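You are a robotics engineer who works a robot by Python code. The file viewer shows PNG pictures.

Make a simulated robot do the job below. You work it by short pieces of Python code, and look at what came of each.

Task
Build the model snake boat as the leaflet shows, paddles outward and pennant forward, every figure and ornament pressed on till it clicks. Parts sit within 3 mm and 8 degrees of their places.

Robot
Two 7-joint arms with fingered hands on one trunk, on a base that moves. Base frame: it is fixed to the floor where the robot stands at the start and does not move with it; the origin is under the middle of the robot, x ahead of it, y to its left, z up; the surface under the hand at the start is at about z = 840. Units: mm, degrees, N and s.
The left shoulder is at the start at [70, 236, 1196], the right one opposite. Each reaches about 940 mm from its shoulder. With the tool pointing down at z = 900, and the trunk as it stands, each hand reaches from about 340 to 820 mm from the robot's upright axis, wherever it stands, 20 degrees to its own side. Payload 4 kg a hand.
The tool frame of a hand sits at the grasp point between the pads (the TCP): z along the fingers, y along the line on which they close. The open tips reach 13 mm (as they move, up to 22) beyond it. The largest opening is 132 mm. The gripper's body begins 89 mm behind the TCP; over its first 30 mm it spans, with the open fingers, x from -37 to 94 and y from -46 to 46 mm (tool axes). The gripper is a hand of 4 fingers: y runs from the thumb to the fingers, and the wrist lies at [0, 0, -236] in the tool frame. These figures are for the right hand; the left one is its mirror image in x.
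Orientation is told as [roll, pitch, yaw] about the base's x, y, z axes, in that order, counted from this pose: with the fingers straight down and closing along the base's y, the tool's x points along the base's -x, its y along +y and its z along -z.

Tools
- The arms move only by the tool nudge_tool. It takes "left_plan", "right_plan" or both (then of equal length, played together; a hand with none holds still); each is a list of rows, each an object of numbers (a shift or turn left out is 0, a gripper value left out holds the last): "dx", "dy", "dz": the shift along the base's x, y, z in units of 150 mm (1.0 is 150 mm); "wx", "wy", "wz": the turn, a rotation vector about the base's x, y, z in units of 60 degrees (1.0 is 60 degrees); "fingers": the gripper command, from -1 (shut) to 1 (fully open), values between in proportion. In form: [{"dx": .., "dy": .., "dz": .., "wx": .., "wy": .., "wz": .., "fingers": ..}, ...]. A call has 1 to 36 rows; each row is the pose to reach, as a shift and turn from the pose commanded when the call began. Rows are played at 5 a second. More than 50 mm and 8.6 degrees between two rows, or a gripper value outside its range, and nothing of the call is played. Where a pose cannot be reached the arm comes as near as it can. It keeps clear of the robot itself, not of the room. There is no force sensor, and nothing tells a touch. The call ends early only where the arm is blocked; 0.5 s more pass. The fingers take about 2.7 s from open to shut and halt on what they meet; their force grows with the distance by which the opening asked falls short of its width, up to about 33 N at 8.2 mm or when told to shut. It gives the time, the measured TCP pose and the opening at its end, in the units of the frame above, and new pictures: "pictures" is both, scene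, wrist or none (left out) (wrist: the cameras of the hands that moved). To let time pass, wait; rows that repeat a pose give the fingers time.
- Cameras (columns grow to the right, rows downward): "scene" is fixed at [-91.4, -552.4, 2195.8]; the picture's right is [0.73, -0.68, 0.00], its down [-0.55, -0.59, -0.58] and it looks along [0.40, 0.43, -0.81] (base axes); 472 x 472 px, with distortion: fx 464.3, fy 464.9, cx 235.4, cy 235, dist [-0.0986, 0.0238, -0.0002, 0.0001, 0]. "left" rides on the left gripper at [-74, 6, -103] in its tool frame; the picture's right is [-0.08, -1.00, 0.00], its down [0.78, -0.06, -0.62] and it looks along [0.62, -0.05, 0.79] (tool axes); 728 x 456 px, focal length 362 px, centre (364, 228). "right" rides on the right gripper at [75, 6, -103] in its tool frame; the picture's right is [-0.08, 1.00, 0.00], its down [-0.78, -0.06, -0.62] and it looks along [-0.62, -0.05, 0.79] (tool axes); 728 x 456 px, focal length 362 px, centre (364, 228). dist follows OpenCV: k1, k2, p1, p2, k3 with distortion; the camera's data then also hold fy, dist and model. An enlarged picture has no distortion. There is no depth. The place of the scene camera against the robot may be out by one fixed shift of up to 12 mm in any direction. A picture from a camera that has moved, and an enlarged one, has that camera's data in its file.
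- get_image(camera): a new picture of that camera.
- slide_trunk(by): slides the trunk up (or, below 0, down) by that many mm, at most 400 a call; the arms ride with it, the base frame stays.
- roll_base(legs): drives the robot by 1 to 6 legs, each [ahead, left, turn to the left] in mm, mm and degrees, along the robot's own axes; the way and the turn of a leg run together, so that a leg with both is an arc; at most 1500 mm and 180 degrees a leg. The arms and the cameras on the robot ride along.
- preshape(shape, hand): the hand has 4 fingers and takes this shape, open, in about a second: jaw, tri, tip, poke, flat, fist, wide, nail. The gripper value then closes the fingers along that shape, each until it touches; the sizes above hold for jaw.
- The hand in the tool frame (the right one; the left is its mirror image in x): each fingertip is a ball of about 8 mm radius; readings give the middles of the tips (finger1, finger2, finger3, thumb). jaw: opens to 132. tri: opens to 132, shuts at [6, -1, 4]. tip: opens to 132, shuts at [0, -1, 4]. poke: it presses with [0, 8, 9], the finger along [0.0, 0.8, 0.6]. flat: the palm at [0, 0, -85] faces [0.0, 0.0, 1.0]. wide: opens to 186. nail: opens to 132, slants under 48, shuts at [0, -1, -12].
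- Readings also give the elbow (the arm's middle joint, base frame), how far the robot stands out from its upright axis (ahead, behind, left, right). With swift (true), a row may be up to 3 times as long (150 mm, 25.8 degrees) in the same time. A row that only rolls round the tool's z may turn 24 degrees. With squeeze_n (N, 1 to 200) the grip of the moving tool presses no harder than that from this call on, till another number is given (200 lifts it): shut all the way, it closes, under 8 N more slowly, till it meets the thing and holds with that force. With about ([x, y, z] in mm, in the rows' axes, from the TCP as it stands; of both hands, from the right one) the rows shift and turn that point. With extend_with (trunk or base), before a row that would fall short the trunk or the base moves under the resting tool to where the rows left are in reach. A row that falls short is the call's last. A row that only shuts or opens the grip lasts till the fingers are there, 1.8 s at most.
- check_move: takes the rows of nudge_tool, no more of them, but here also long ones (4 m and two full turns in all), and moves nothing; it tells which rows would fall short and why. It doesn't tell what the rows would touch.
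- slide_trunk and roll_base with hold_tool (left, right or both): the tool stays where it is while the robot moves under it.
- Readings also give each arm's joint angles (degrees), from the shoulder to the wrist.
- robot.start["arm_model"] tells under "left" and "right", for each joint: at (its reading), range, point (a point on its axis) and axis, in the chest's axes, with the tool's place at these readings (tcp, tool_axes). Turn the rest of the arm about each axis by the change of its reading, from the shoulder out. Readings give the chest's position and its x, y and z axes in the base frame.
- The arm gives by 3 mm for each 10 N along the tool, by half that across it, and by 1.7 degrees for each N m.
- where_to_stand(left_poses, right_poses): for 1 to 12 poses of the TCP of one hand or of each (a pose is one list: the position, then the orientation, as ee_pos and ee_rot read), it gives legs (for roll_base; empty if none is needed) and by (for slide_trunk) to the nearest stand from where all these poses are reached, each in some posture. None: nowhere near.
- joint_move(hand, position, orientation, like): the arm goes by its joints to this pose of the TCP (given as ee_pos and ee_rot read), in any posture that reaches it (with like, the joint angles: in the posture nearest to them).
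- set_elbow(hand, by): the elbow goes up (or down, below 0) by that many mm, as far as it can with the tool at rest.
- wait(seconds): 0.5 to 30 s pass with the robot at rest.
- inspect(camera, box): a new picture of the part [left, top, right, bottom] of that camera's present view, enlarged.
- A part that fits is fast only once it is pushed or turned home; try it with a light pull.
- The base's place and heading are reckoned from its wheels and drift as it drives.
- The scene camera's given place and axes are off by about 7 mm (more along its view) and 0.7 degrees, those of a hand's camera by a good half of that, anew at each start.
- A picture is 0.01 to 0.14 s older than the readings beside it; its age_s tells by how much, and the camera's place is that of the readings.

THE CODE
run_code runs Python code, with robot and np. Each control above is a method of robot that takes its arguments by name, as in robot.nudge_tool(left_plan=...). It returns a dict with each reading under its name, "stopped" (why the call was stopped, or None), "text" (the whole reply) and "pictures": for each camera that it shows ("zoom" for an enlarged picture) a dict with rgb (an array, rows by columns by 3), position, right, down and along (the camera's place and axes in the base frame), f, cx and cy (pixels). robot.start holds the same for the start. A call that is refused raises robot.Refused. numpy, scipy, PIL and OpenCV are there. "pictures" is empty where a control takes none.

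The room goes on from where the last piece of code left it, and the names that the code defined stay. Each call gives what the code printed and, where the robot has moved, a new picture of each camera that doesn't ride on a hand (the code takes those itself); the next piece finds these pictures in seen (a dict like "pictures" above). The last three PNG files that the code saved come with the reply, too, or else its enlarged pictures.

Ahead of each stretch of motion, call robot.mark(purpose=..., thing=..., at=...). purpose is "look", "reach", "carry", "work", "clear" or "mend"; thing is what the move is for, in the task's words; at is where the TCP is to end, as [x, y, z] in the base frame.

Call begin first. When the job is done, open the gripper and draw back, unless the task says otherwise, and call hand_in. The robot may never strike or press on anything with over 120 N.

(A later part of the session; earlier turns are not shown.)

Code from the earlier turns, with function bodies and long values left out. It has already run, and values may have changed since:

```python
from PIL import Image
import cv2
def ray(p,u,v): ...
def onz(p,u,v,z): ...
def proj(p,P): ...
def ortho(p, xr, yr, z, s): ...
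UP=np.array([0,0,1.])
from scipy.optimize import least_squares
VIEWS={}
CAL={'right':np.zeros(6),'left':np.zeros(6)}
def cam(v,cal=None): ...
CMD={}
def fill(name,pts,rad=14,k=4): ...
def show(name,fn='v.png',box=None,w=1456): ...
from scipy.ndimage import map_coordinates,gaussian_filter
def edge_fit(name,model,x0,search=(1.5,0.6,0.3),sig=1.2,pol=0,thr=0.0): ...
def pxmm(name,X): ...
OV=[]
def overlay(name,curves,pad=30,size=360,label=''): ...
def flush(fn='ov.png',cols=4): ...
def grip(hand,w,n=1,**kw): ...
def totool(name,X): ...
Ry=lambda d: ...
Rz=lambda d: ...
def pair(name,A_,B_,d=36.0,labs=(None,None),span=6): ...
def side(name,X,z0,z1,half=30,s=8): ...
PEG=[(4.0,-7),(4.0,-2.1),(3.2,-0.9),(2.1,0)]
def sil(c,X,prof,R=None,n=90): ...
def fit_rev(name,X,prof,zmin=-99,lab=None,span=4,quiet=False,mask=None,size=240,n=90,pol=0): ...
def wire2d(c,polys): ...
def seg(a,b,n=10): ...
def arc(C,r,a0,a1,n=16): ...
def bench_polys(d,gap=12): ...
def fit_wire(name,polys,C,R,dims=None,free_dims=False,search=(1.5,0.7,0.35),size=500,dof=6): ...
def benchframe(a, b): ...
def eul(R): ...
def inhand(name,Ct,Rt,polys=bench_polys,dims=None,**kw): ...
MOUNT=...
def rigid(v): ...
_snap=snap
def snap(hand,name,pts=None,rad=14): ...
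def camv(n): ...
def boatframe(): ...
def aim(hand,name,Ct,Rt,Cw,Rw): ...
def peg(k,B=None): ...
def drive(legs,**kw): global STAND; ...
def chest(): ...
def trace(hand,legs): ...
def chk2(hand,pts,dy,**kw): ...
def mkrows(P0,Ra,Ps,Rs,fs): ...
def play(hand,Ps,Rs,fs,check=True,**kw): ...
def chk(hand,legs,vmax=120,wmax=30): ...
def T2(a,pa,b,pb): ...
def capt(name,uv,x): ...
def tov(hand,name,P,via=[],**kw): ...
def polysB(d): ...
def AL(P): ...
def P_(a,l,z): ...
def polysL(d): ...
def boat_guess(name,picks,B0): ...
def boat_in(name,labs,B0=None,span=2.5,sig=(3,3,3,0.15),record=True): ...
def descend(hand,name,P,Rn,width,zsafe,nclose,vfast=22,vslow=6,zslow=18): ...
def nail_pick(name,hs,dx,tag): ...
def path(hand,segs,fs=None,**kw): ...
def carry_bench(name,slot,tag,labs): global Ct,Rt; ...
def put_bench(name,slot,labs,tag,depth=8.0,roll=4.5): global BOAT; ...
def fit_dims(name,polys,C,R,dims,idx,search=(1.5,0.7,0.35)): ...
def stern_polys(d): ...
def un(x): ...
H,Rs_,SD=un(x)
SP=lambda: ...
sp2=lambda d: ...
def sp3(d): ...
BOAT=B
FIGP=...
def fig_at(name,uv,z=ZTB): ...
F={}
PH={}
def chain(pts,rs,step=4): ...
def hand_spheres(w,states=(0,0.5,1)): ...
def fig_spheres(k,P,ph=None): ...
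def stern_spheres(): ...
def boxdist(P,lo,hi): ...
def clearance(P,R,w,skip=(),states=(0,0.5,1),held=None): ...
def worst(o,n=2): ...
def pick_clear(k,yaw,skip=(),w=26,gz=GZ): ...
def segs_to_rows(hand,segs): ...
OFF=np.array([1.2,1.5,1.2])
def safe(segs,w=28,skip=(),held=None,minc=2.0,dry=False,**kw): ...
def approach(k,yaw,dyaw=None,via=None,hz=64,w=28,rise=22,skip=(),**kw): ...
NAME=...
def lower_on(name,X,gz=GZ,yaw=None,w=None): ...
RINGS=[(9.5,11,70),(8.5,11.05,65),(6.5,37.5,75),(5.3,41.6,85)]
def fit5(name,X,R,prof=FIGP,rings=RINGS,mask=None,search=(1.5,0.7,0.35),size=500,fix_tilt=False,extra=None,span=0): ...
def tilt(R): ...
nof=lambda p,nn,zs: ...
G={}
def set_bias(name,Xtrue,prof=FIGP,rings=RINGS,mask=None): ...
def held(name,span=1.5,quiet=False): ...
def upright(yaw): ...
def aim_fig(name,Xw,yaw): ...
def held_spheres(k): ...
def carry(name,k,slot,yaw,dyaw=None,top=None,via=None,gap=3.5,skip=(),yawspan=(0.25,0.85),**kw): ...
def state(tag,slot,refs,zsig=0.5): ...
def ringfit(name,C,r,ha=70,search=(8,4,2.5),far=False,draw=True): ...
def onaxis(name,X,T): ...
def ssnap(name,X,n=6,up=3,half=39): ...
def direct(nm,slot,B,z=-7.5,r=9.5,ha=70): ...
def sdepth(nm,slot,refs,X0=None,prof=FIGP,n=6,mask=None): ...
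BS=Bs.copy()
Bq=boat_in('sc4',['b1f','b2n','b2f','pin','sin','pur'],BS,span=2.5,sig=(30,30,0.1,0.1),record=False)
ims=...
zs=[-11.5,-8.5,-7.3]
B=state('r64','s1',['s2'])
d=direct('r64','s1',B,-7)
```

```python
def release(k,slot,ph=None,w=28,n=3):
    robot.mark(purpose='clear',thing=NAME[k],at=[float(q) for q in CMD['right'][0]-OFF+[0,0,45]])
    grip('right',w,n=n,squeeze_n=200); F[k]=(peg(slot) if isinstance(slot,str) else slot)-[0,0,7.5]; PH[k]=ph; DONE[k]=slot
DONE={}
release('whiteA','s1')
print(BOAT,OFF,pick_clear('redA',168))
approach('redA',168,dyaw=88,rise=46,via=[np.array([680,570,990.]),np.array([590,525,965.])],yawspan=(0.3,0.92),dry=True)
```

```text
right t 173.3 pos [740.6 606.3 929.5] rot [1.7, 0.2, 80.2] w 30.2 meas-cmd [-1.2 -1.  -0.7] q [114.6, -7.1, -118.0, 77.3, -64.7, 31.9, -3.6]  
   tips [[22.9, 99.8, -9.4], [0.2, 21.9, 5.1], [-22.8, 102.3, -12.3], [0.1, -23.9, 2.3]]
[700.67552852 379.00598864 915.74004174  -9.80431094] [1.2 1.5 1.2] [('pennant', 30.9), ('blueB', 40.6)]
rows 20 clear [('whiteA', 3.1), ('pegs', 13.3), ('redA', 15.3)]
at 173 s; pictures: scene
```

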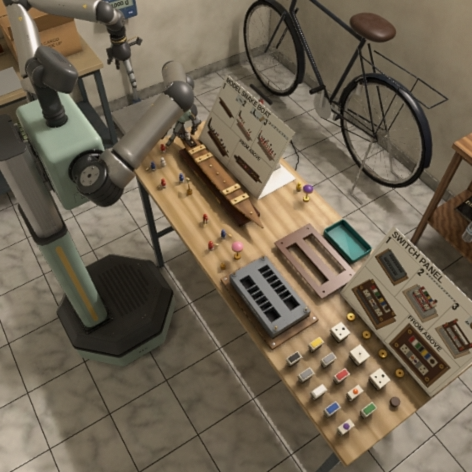

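```python
def s2w(X): # world point -> scene camera's own frame
    return BS[:3]+Rz(BS[3]-BOAT[3])@(np.asarray(X)-BOAT[:3])
BS=np.array([696.7,398.45,901.93,-9.85])
def top_view(name,X,z,half=40,s=8):
    im,m=ortho(cam(name),(X[0]-half,X[0]+half),(X[1]-half,X[1]+half),z,s); return (255*(im/255.)**0.8).astype(np.uint8)
OV.clear(); ssnap('sc6',F['redA']+[30,40,0],n=9)
XS={}
for k in ['redA','blueA','blueB','whiteB']:
    XS[k]=fit_rev('sc6',s2w(F[k]),FIGP,zmin=-1,span=5,size=480)
flush(); Image.fromarray(VIEWS['sc6']['rgb']).save('v.png')
print({k:(XS[k]-s2w(F[k])).round(1) for k in XS})
```

```text
sc6 None [533.51 533.74 827.19] q 0.30
sc6 None [601.98 507.86 827.19] q 0.33
sc6 None [559.23 635.94 827.19] q 0.49
sc6 None [602.41 627.36 827.19] q 0.30
{'redA': array([-0.6,  0.1,  0. ]), 'blueA': array([-0.5, -0.2,  0. ]), 'blueB': array([-0.5,  1.6,  0. ]), 'whiteB': array([-0.4,  0.1,  0. ])}
at 173 s; pictures: ov.png, v.png
```

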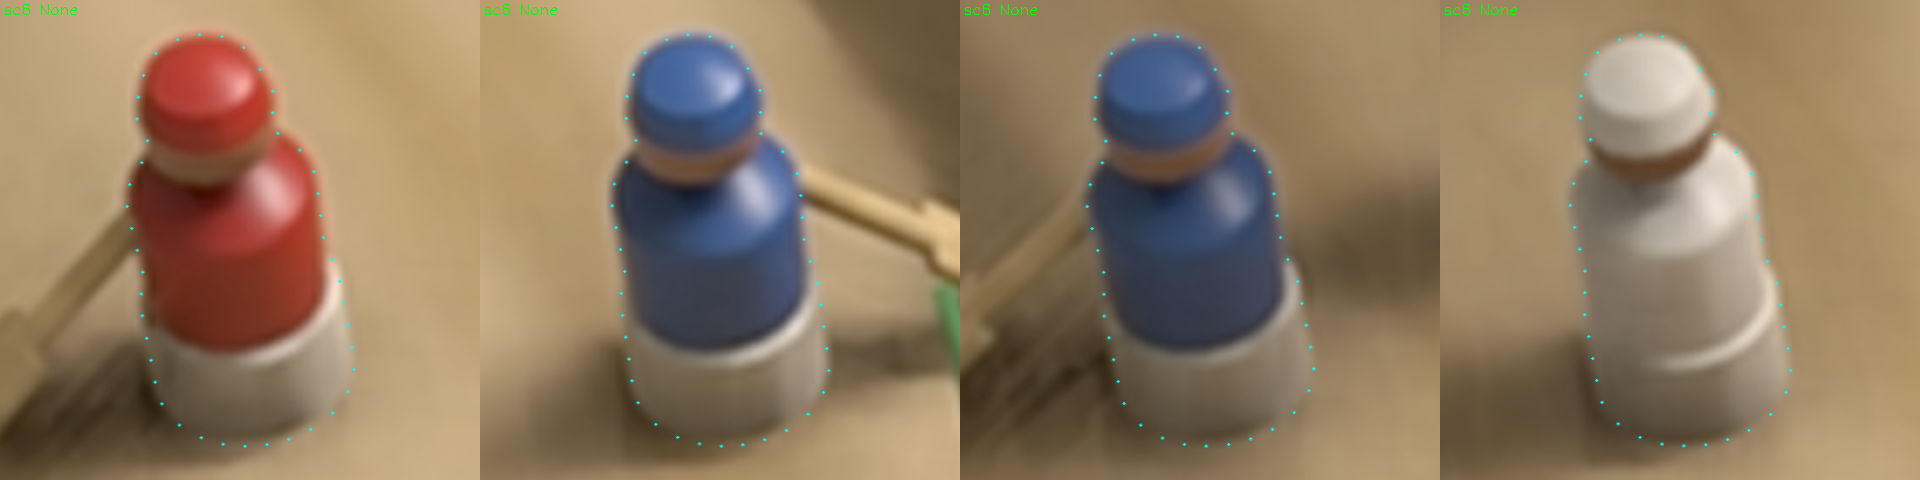

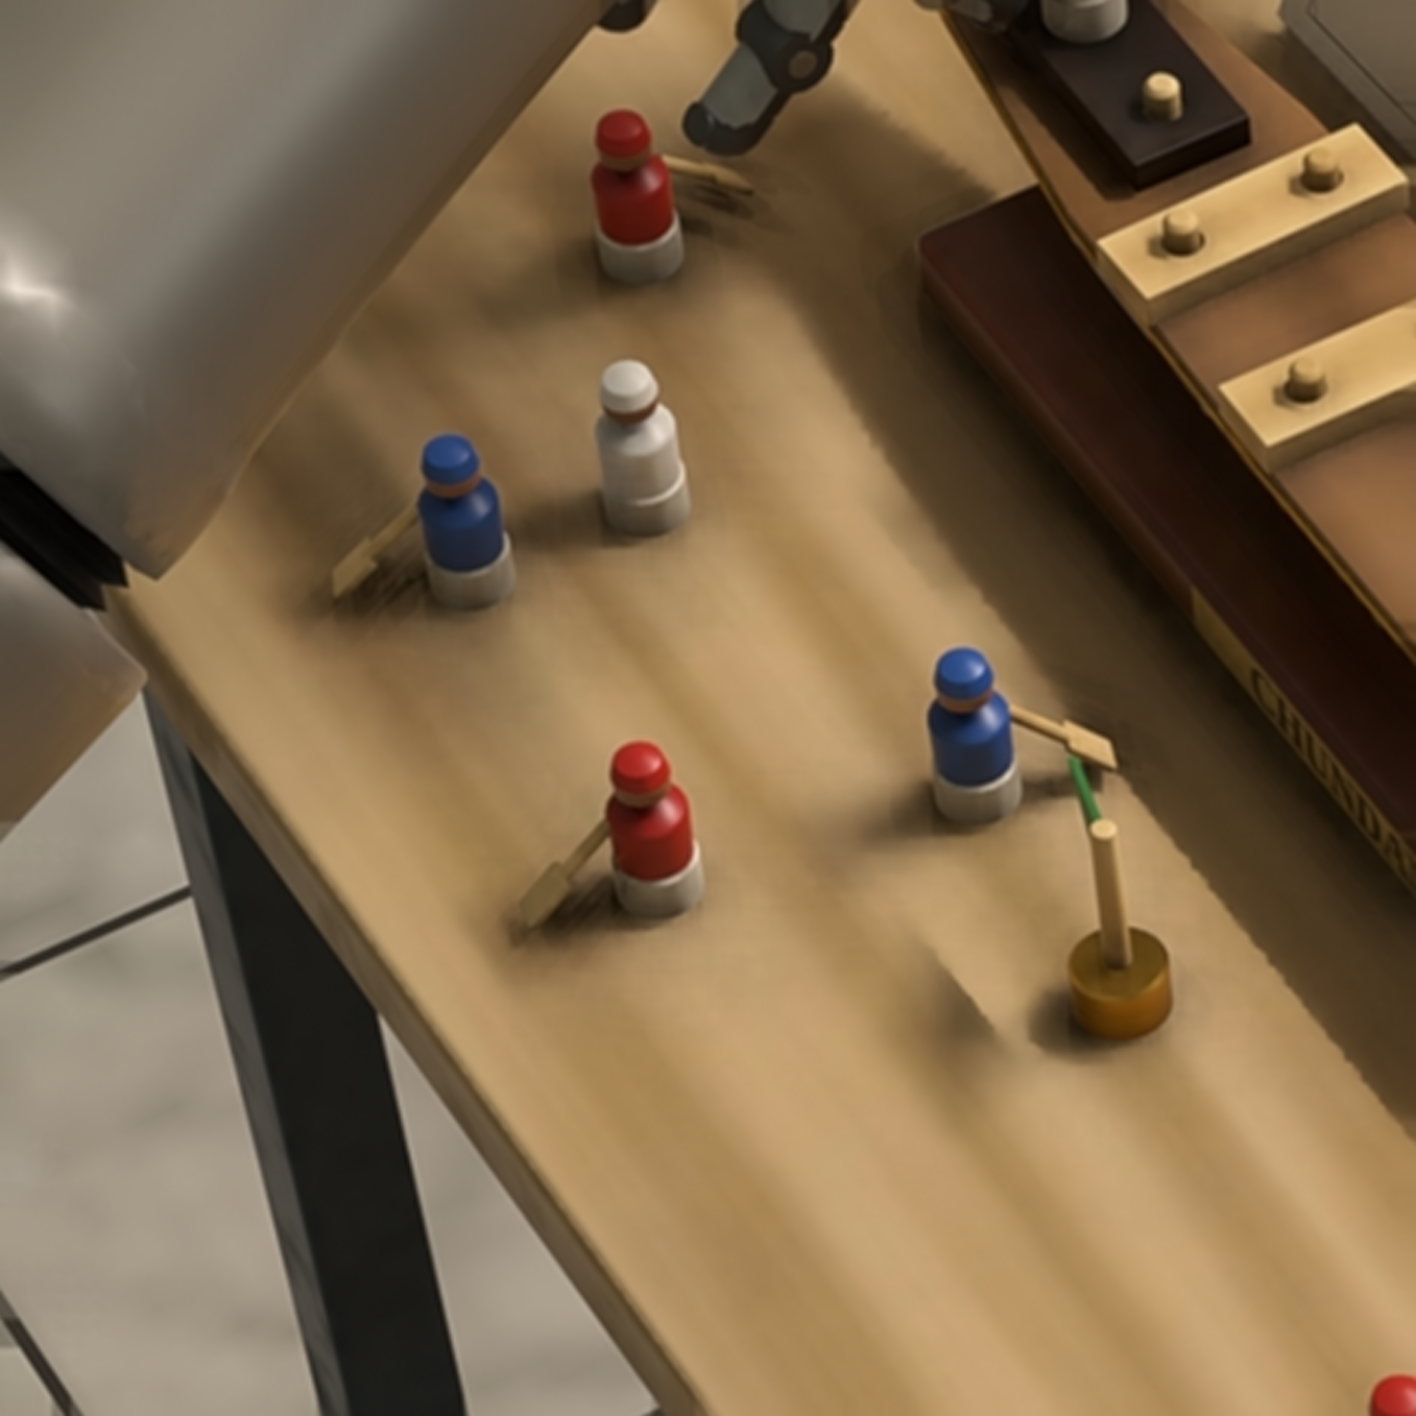

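```python
print(MOUNT.keys(),CAL)
v=_snap('left','l2'); fill('l2',[F[k]+[0,0,20] for k in ['redB','blueB','blueC','whiteB','redA']],rad=38)
OV.clear(); XL={}
for k in ['redB','blueB','blueC','whiteB']:
    XL[k]=fit_rev('l2',F[k],FIGP,zmin=-1,span=10,size=480)
flush(); show('l2','v.png',box=[480,0,728,200])
```

```text
dict_keys(['right', 'left']) {'right': array([ 3.04669304e-03, -2.61340677e-03,  1.63832124e-03, -2.49769319e+00,
        6.71280601e+00, -3.64050703e+00]), 'left': array([ 3.80870685e-17, -2.71771369e-18, -1.17209327e-17, -9.07567924e-15,
       -3.61616093e-15, -7.45208809e-15]), 'scene': array([0., 0., 0., 0., 0., 0.])}
l2 None [651.15 673.01 841.  ] q 0.37
l2 None [559.6  617.09 841.  ] q 0.29
l2 None [555.9  719.22 841.  ] q 0.37
l2 None [602.04 608.12 841.  ] q 0.41
at 173 s; pictures: ov.png, v.png
```

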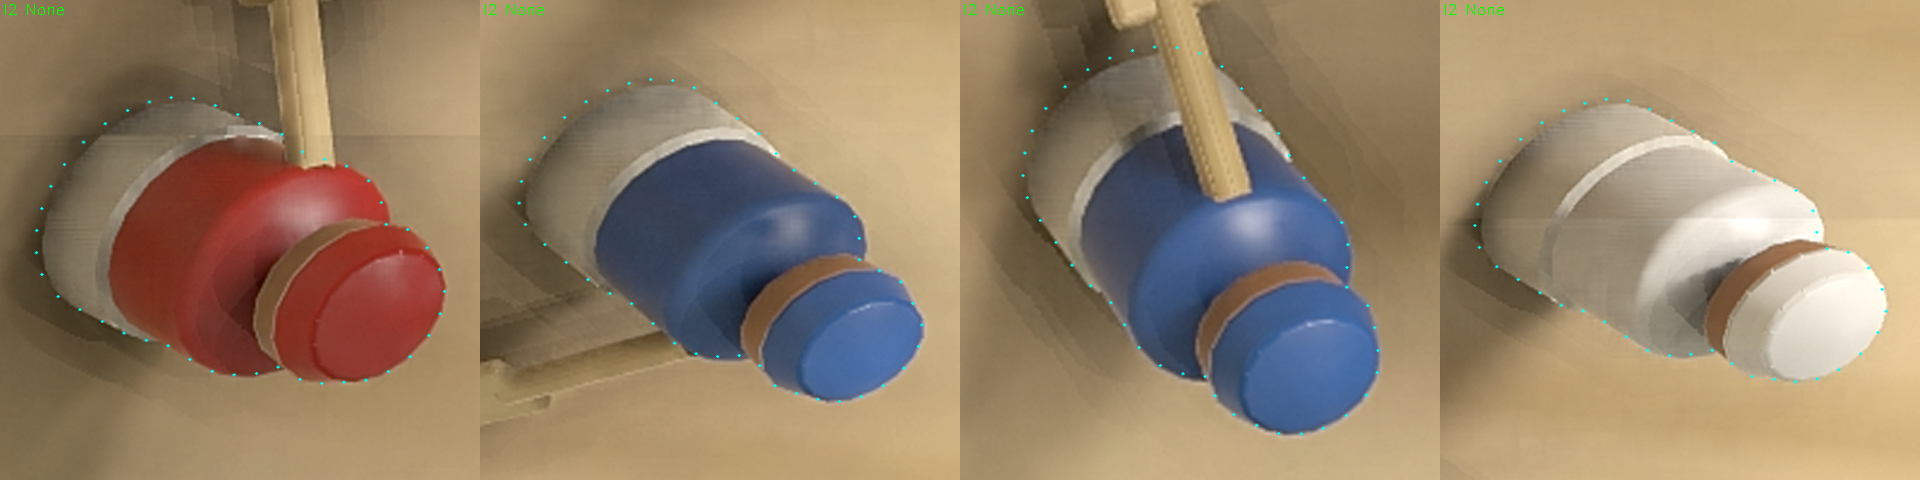

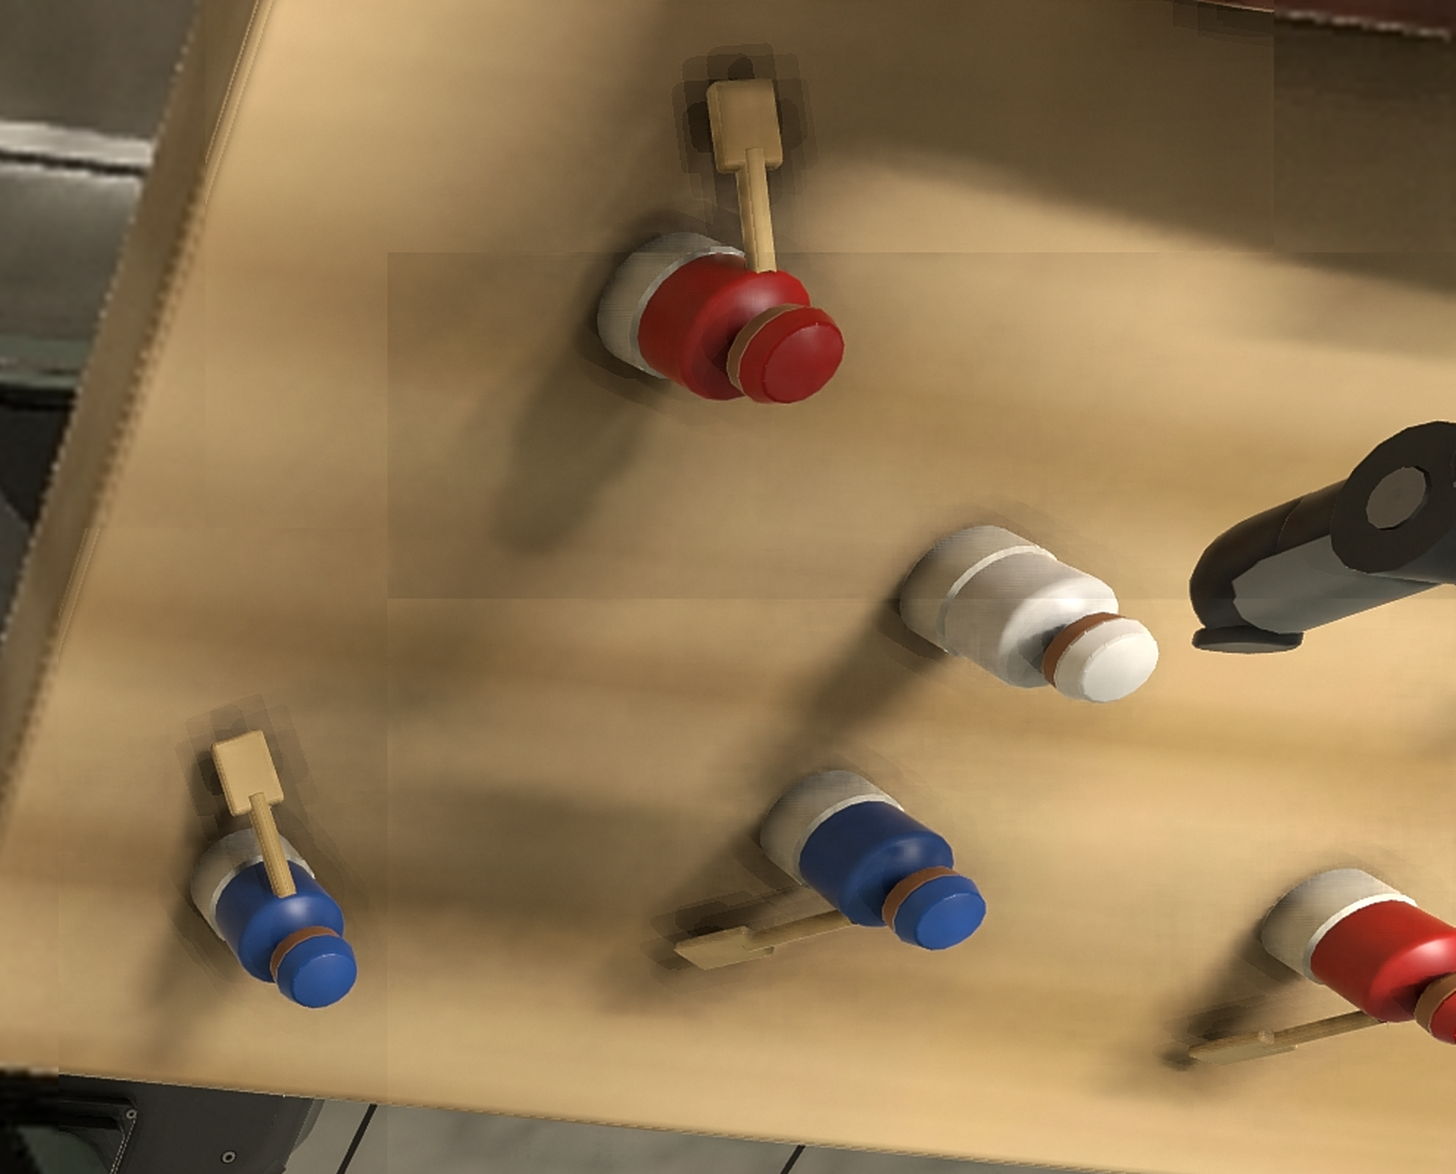

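```python
f4=lambda u,v:np.array([1920+u*992/1456,v*992/1456])
XS['redB']=fit_rev('sc6',s2w(F['redB']),FIGP,zmin=-1,span=5); XL['redA']=F['redA']+XL['whiteB']-F['whiteB']; OV.clear()
ob=[('l2',XL,'redB',f4(750,169),f4(740,81)),('l2',XL,'blueC',f4(257,807),f4(237,737)),('l2',XL,'blueB',f4(757,938),f4(690,957)),
    ('sc6',XS,'blueA',(1068,733),(1113,758)),('sc6',XS,'redA',(561,872),(521,917)),('sc6',XS,'blueB',(369,549),(335,587)),('sc6',XS,'redB',(714,176),(752,190))]
ks=['redA','redB','blueA','blueB','blueC']
def uu(h): return np.array([np.cos(np.radians(h)),np.sin(np.radians(h)),0])
def res(x):
    o=[]
    for nm,XX,k,a,b in ob:
        u=uu(x[4+ks.index(k)]); c=cam(nm); s=pxmm(nm,XX[k])
        o+=[(proj(c,XX[k]+u*x[0]+UP*x[1])-a)/s,(proj(c,XX[k]+u*x[2]+UP*x[3])-b)/s]
    return np.concatenate(o)
s=least_squares(res,[21,13,30,5]+[PH[k] for k in ks]); print(s.x.round(1),np.abs(s.fun).max(),s.fun.round(1))
```

```text
sc6 None [650.81 692.1  827.19] q 0.45
[ 20.6  13.8  30.2   3.8 158.4  -2.8 -28.1 147.6  15.1] 1.1569181369430235 [ 0.8 -0.9  0.7 -0.5  0.2 -0.5 -0.5 -0.9 -0.   0.5 -0.7 -0.1 -0.6  0.4
 -0.3 -0.1  0.2  0.1  1.  -0.5  0.8  0.4  0.4  0.1 -1.2 -0.3 -1.  -0.5]
at 173 s; pictures: none, as the robot has not moved
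```

```python
def fit_scale(nm,X,prof,mask=None,size=480):
    c=cam(nm); X=np.array(X,float); k=pxmm(nm,X); p,nn,zs=sil(c,X,prof,n=160)
    if mask is not None: sel=mask(p,nn,zs); p,nn,zs=p[sel],nn[sel],zs[sel]
    o=c['position']-X; D=np.array([ray(c,*q) for q in p]); Q=o+D*((zs-o[2])/D[:,2])[:,None]
    m=lambda x:(proj(c,X+[x[0],x[1],0]+Q*[x[3],x[3],x[2]]),nn)
    x,q,e=edge_fit(nm,m,[0,0,1,1],search=[max(0.9*k,2),max(.5*k,2),max(.3*k,2)]); overlay(nm,[m(x)[0]],size=size,pad=15); print(nm,x.round(3),round(q,2)); return x
OV.clear()
for k in ['redB','blueB','blueC','whiteB']: fit_scale('l2',XL[k],FIGP)
for k in ['redA','blueA','blueB','whiteB']: fit_scale('sc6',XS[k],FIGP)
flush()
```

```text
l2 [-0.412 -0.886  0.966  0.994] 0.17
l2 [-0.759 -1.098  0.967  1.001] 0.1
l2 [-0.804 -0.654  0.967  0.997] 0.08
l2 [-0.482 -0.935  0.974  1.   ] 0.23
sc6 [0.307 0.441 0.983 0.992] 0.07
sc6 [0.286 0.37  0.985 0.993] 0.06
sc6 [0.256 0.357 0.981 0.997] 0.26
sc6 [0.109 0.151 0.989 1.009] 0.18
at 173 s; pictures: ov.png
```

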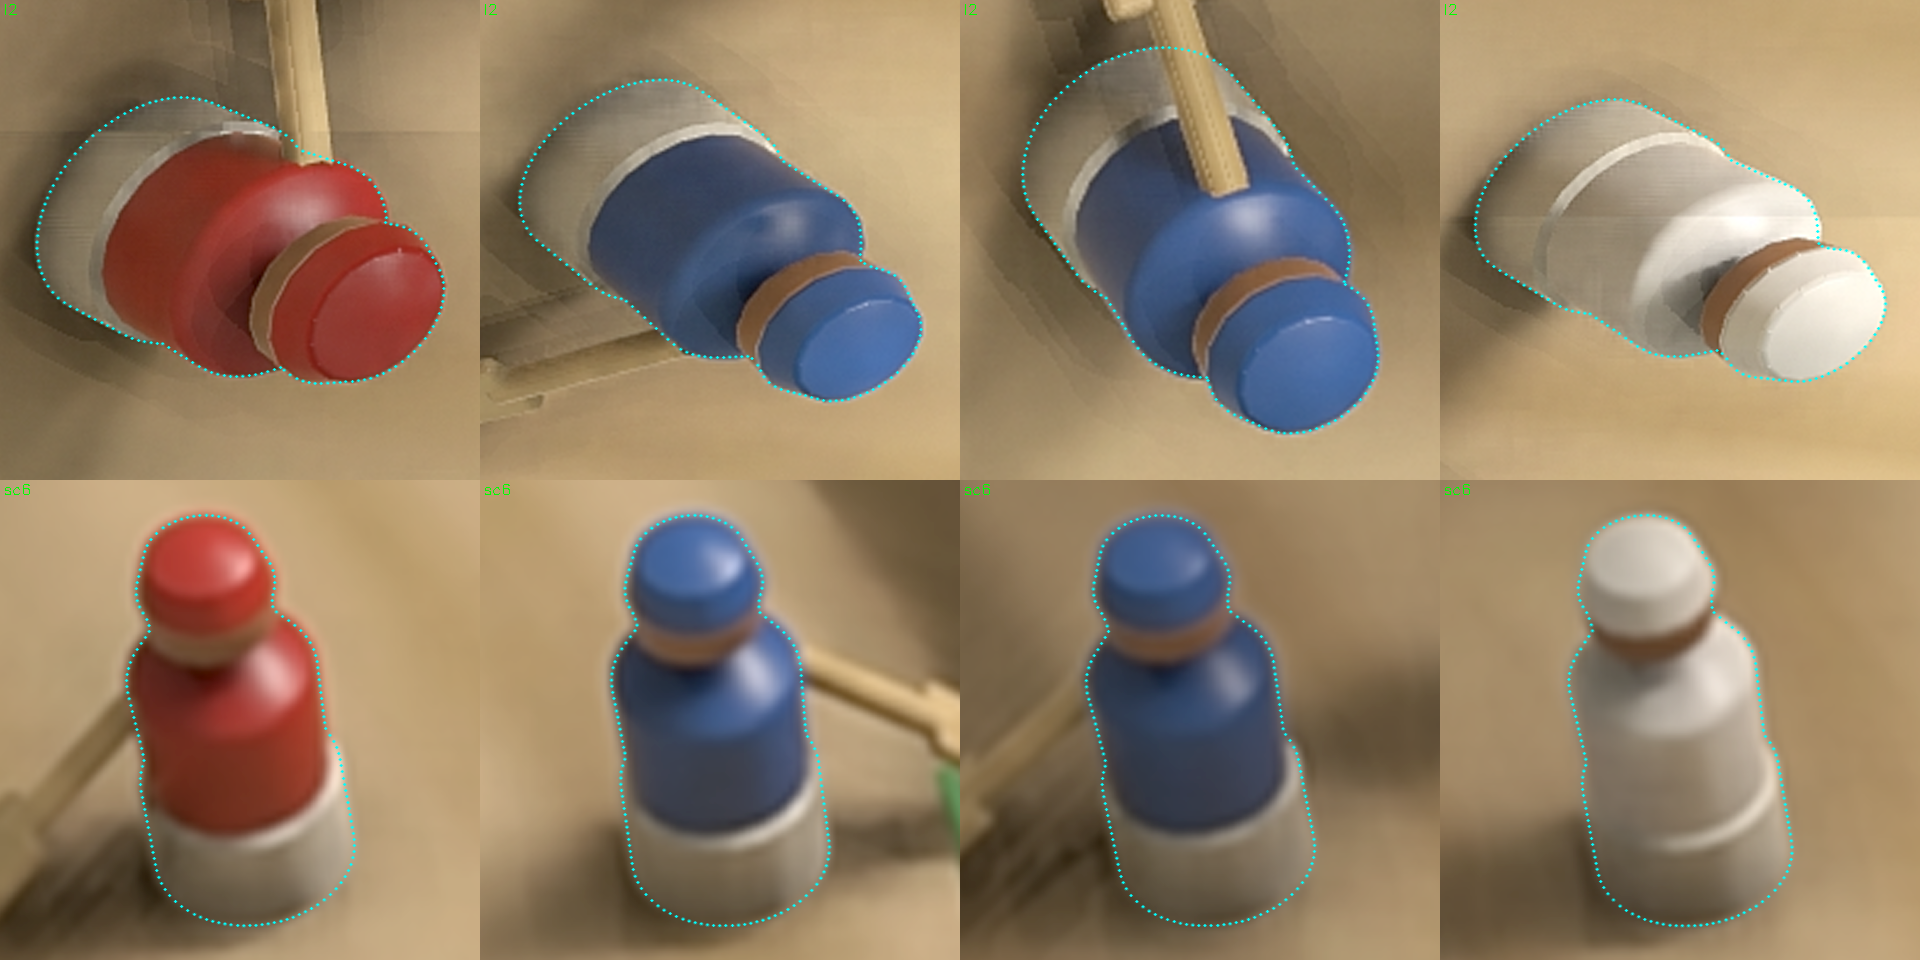

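```python
FIGP0,RINGS0=FIGP,RINGS
FIGP=[(r,z*0.977) for r,z in FIGP0]; RINGS=[(r,z*0.977,h) for r,z,h in RINGS0]
for k in XL: 
    if k!='redA': XL[k]=fit_rev('l2',XL[k],FIGP,zmin=-1,span=0,quiet=True)
for k in XS: XS[k]=fit_rev('sc6',XS[k],FIGP,zmin=-1,span=0,quiet=True)
OV.clear()
def pad_geo(d):
    # d: z of shaft axis at r=9, slope angle, blade start s, blade end s, half width, half thickness, shaft radius, blade tilt offset, side offset
    z0,an,s1,s2,hw,ht,rs=d[:7]; e=np.array([np.cos(np.radians(an)),0,-np.sin(np.radians(an))]); n=np.array([-e[2],0,e[0]]); o=np.array([9,0,z0]); y=np.array([0,1.,0])
    Bx=np.array([o+e*s+y*a*hw+n*b*ht for s in(s1,s2) for a in(-1,1) for b in(-1,1)])
    return o,e,n,Bx
def pad_model(c,X,h,d,hull=None,Rf=None):
    o,e,n,Bx=pad_geo(d); R_=Rz(h) if Rf is None else Rf@Rz(h); W_=lambda Q:X+np.asarray(Q)@R_.T
    pb=proj(c,W_(Bx))
    if hull is None: hull=cv2.convexHull(pb.astype(np.float32),returnPoints=False).ravel()
    ps_,ns=[],[]
    for i,j in zip(hull,np.roll(hull,-1)):
        if (i^j) not in (2,4): continue
        ts=np.linspace(0.12,0.88,8) if (i^j)==4 or i>=4 else np.array([.1,.2,.8,.9])
        t=pb[j]-pb[i]; ps_.append(pb[i]+ts[:,None]*t); ns.append(np.tile([t[1],-t[0]]/np.linalg.norm(t),(len(ts),1)))
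    A_=W_([o+e*s for s in np.linspace(3,d[2]-2.5,10)]); ew=R_@e; sd=np.cross(ew,A_[5]-c['position']); sd/=np.linalg.norm(sd)
    for s in(-1,1):
        p,nn=wire2d(c,[A_+sd*s*d[6]]); ps_.append(p); ns.append(nn)
    return np.vstack(ps_),np.vstack(ns),hull
PD=np.array([24.5,45,16,29,4.5,0.8,1.4]); HD=dict(zip(ks,s.x[4:]))
items=[(nm,XX[k],k) for nm,XX,k,a,b in ob]
for it,sr in enumerate([1.2,0.9,0.6,0.4,0.35]):
    E=[]
    for nm,X,k in items:
        c=cam(nm); p,nn,hl=pad_model(c,X,HD[k],PD); x,q,e=edge_fit(nm,lambda x:(p+0*x[0],nn),[0.],search=[max(sr*pxmm(nm,X),2)]); E.append((e,nn,hl))
    def res(x):
        return np.concatenate([((pad_model(cam(nm),X,x[7+ks.index(k)],x[:7],hl)[0]-e)*nn).sum(1)/pxmm(nm,X) for (nm,X,k),(e,nn,hl) in zip(items,E)])
    s2_=least_squares(res,np.r_[PD,[HD[k] for k in ks]],loss='cauchy',f_scale=sr/3); PD=s2_.x[:7]; HD=dict(zip(ks,s2_.x[7:])); print(s2_.x.round(2),np.median(np.abs(s2_.fun)).round(3))
for nm,X,k in items: overlay(nm,[pad_model(cam(nm),X,HD[k],PD)[0]],size=480,pad=15,label=k)
flush()
```

```text
[ 24.    43.54  15.97  28.89   4.33   0.74   1.62 160.26  -0.19 -27.58
 145.72  15.74] 0.144
[ 23.82  42.62  15.74  28.75   4.43   0.48   1.69 160.74   0.5  -27.87
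 145.23  15.9 ] 0.128
[ 23.76  42.35  15.64  28.67   4.44   0.45   1.7  160.9    0.58 -28.
 145.12  15.93] 0.102
[ 23.73  42.25  15.63  28.64   4.46   0.43   1.72 160.93   0.6  -27.96
 145.14  15.96] 0.109
[ 23.71  42.23  15.63  28.61   4.45   0.44   1.73 160.91   0.58 -27.9
 145.12  15.97] 0.107
at 173 s; pictures: ov.png
```

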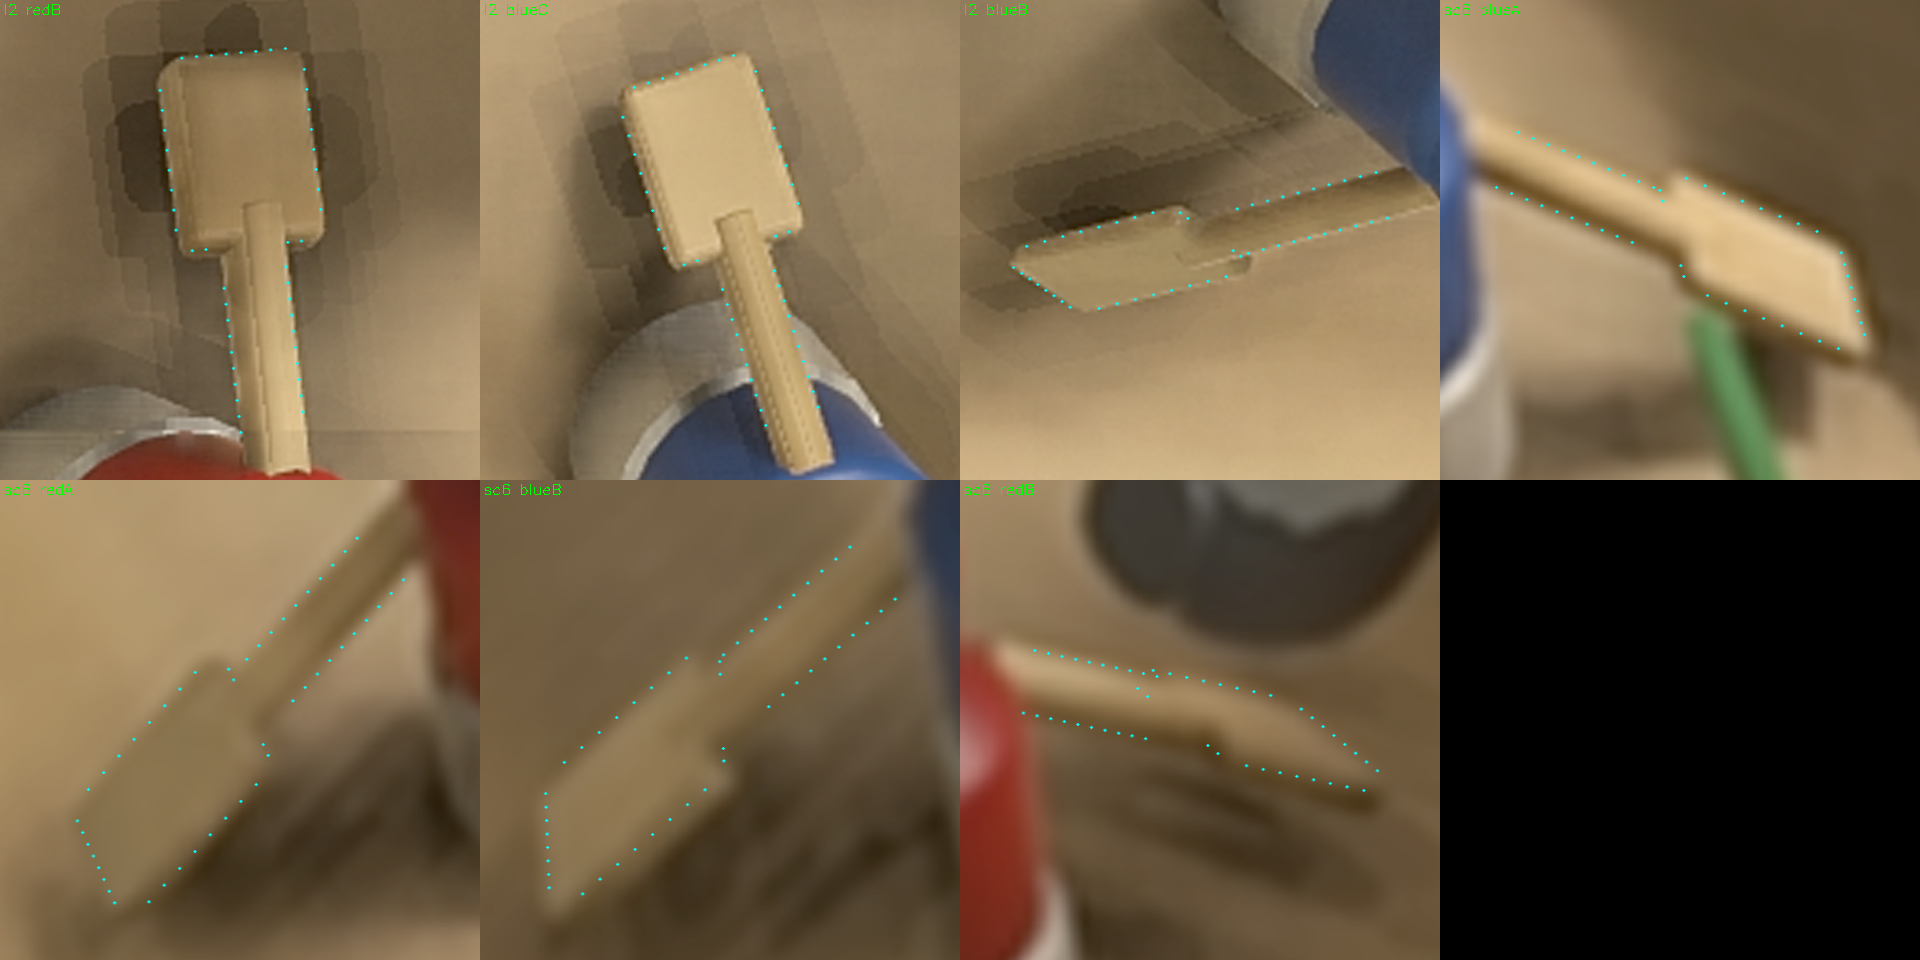

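```python
PH.update({k:float(HD[k]) for k in ks})
F['blueB']=F['blueB']+[0.2,1.6,0]; F['blueC']=XL['blueC']+F['whiteB']-XL['whiteB']; print(F['blueC'])
def fit_pad(nm,X,h0,Rf=None,span=14,size=360):
    c=cam(nm); k=pxmm(nm,X); best=[]
    v=VIEWS[nm]; p0=pad_model(c,X,h0,PD,Rf=Rf)[0]; m=int(12*k); u0,v0=np.maximum(p0.min(0)-m,0).astype(int); u1,v1=(p0.max(0)+m).astype(int)
    sub=gaussian_filter(np.sqrt(v['rgb'][v0:v1,u0:u1].astype(float)+4),(1.5,1.5,0)); gy,gx=np.gradient(sub,axis=(0,1))
    for h in np.arange(h0-span,h0+span+.1,0.5):
        p,nn,_=pad_model(c,X,h,PD,Rf=Rf); iu=np.clip(np.round(p[:,0]-u0).astype(int),0,sub.shape[1]-1); iv=np.clip(np.round(p[:,1]-v0).astype(int),0,sub.shape[0]-1)
        best.append((np.sqrt(np.linalg.norm(gx[iv,iu]*nn[:,:1]+gy[iv,iu]*nn[:,1:],axis=1)+1e-4).mean(),h))
    h=max(best)[1]; hl=pad_model(c,X,h,PD,Rf=Rf)[2]
    x,q,e=edge_fit(nm,lambda x:pad_model(c,X,x[0],PD,hl,Rf)[:2],[h],search=[max(0.5*k,2),max(0.3*k,2)])
    overlay(nm,[pad_model(c,X,x[0],PD,Rf=Rf)[0]],size=size,pad=int(3*k),label='%.1f'%x[0]); print(nm,'paddle heading %.1f q %.2f'%(x[0],q)); return float(x[0])
ssnap('sc7',np.array([900,480,930.]),n=6,half=45); Image.fromarray(VIEWS['sc7']['rgb']).save('v.png')
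```

```text
[560.28307537 719.22801556 841.        ]
at 173 s; pictures: v.png
```

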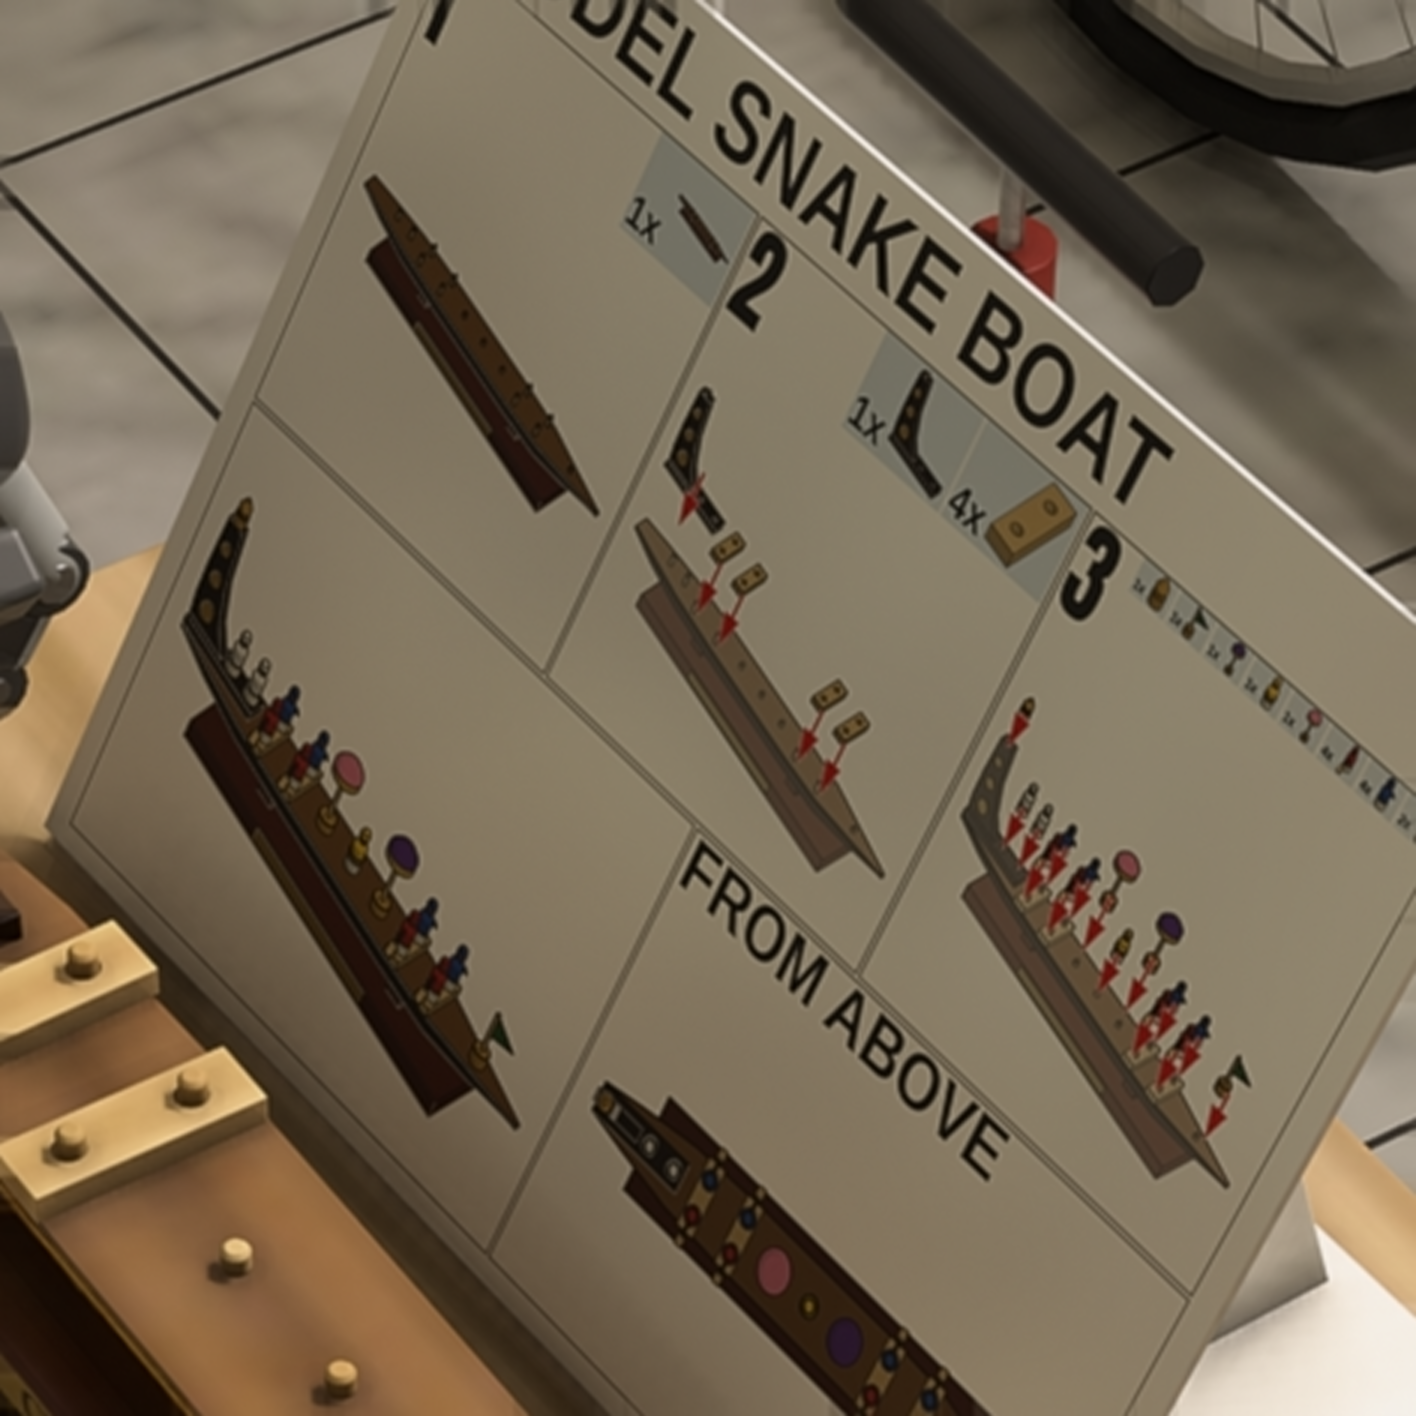

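```python
OV.clear()
approach('redA',161,dyaw=81,rise=46,via=[np.array([680,570,990.]),np.array([590,525,965.])],yawspan=(0.3,0.92))
snap('right','r65',[F['redA']+[0,0,20]],rad=40)
X=fit_rev('r65',F['redA'],FIGP,zmin=-1,size=480); flush(); show('r65')
```

```text
rows 19 clear [('whiteA', 3.1), ('pegs', 13.3), ('redA', 15.3)]
right t 177.6 pos [537.4 514.1 904.6] rot [-0.1, -0.3, 160.8] w 30.2 meas-cmd [-1.8 -1.5 -1.6] q [123.6, 12.6, -118.4, 132.4, -53.6, 11.7, -54.2]  
r65 None [536.93 514.73 841.  ] q 0.71
at 178 s; pictures: scene, ov.png, v.png
```

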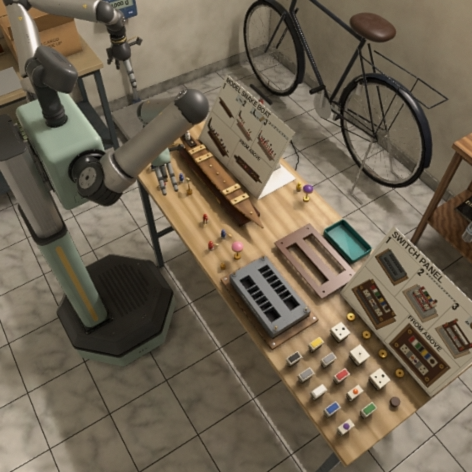

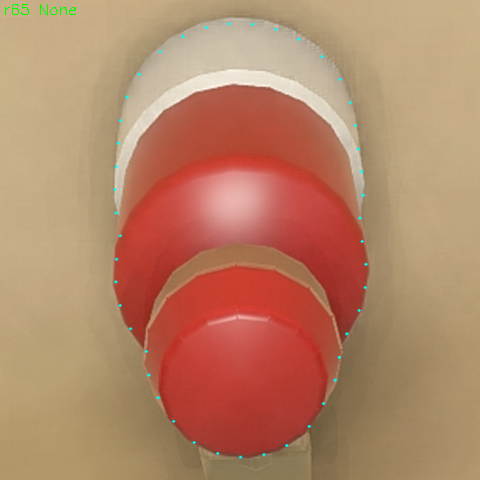

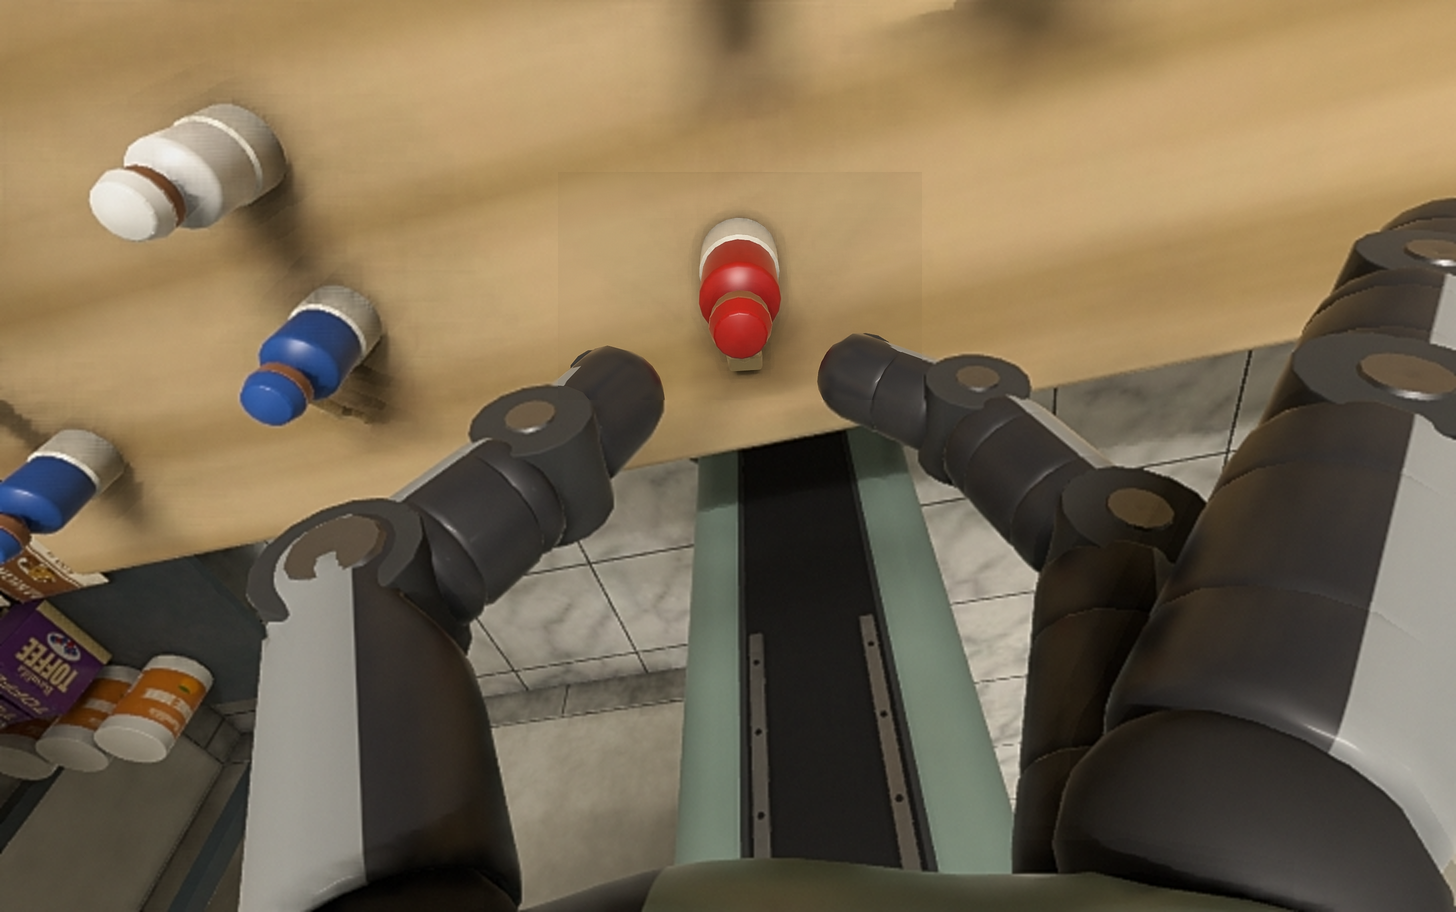

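```python
FIGS=FIGP; FIGP,RINGS=FIGP0,RINGS0
X=fit_rev('r65',F['redA'],FIGP,zmin=-1,size=480)
c=cam('r65'); Q=onz(c,744.5*2,370*2,841+4.6); print(Q-X,np.degrees(np.arctan2(*(Q-X)[1::-1])))
F['redA']=X
lower_on('r65',X,yaw=161)
snap('right','r66',[X+[0,0,20]],rad=30)
X2=fit_rev('r66',X,FIGP,zmin=-1,size=480); print(totool('r66',X2)); set_bias('r66',X2,FIGP,RINGS,mask=nof); flush(); show('r66')
```

```text
r65 None [537.36 514.54 841.  ] q 0.34
[-28.7541938   10.63234703   4.6       ] 159.70727824249732
right t 179.0 pos [537.6 513.3 862.5] rot [0.2, 0.2, 160.9] w 30.2 meas-cmd [-1.3 -0.8 -1.3] q [119.0, 9.7, -122.6, 130.8, -51.9, 5.5, -54.8]  
r66 None [537.99 514.6  841.  ] q 0.57
[-0.1034353  -1.06873537 21.25296106]
bias [ 0.02  0.03 -0.23] [ 0.67 -0.12] at [-0.1  -1.07 21.25]
at 179 s; pictures: scene, ov.png, v.png
```

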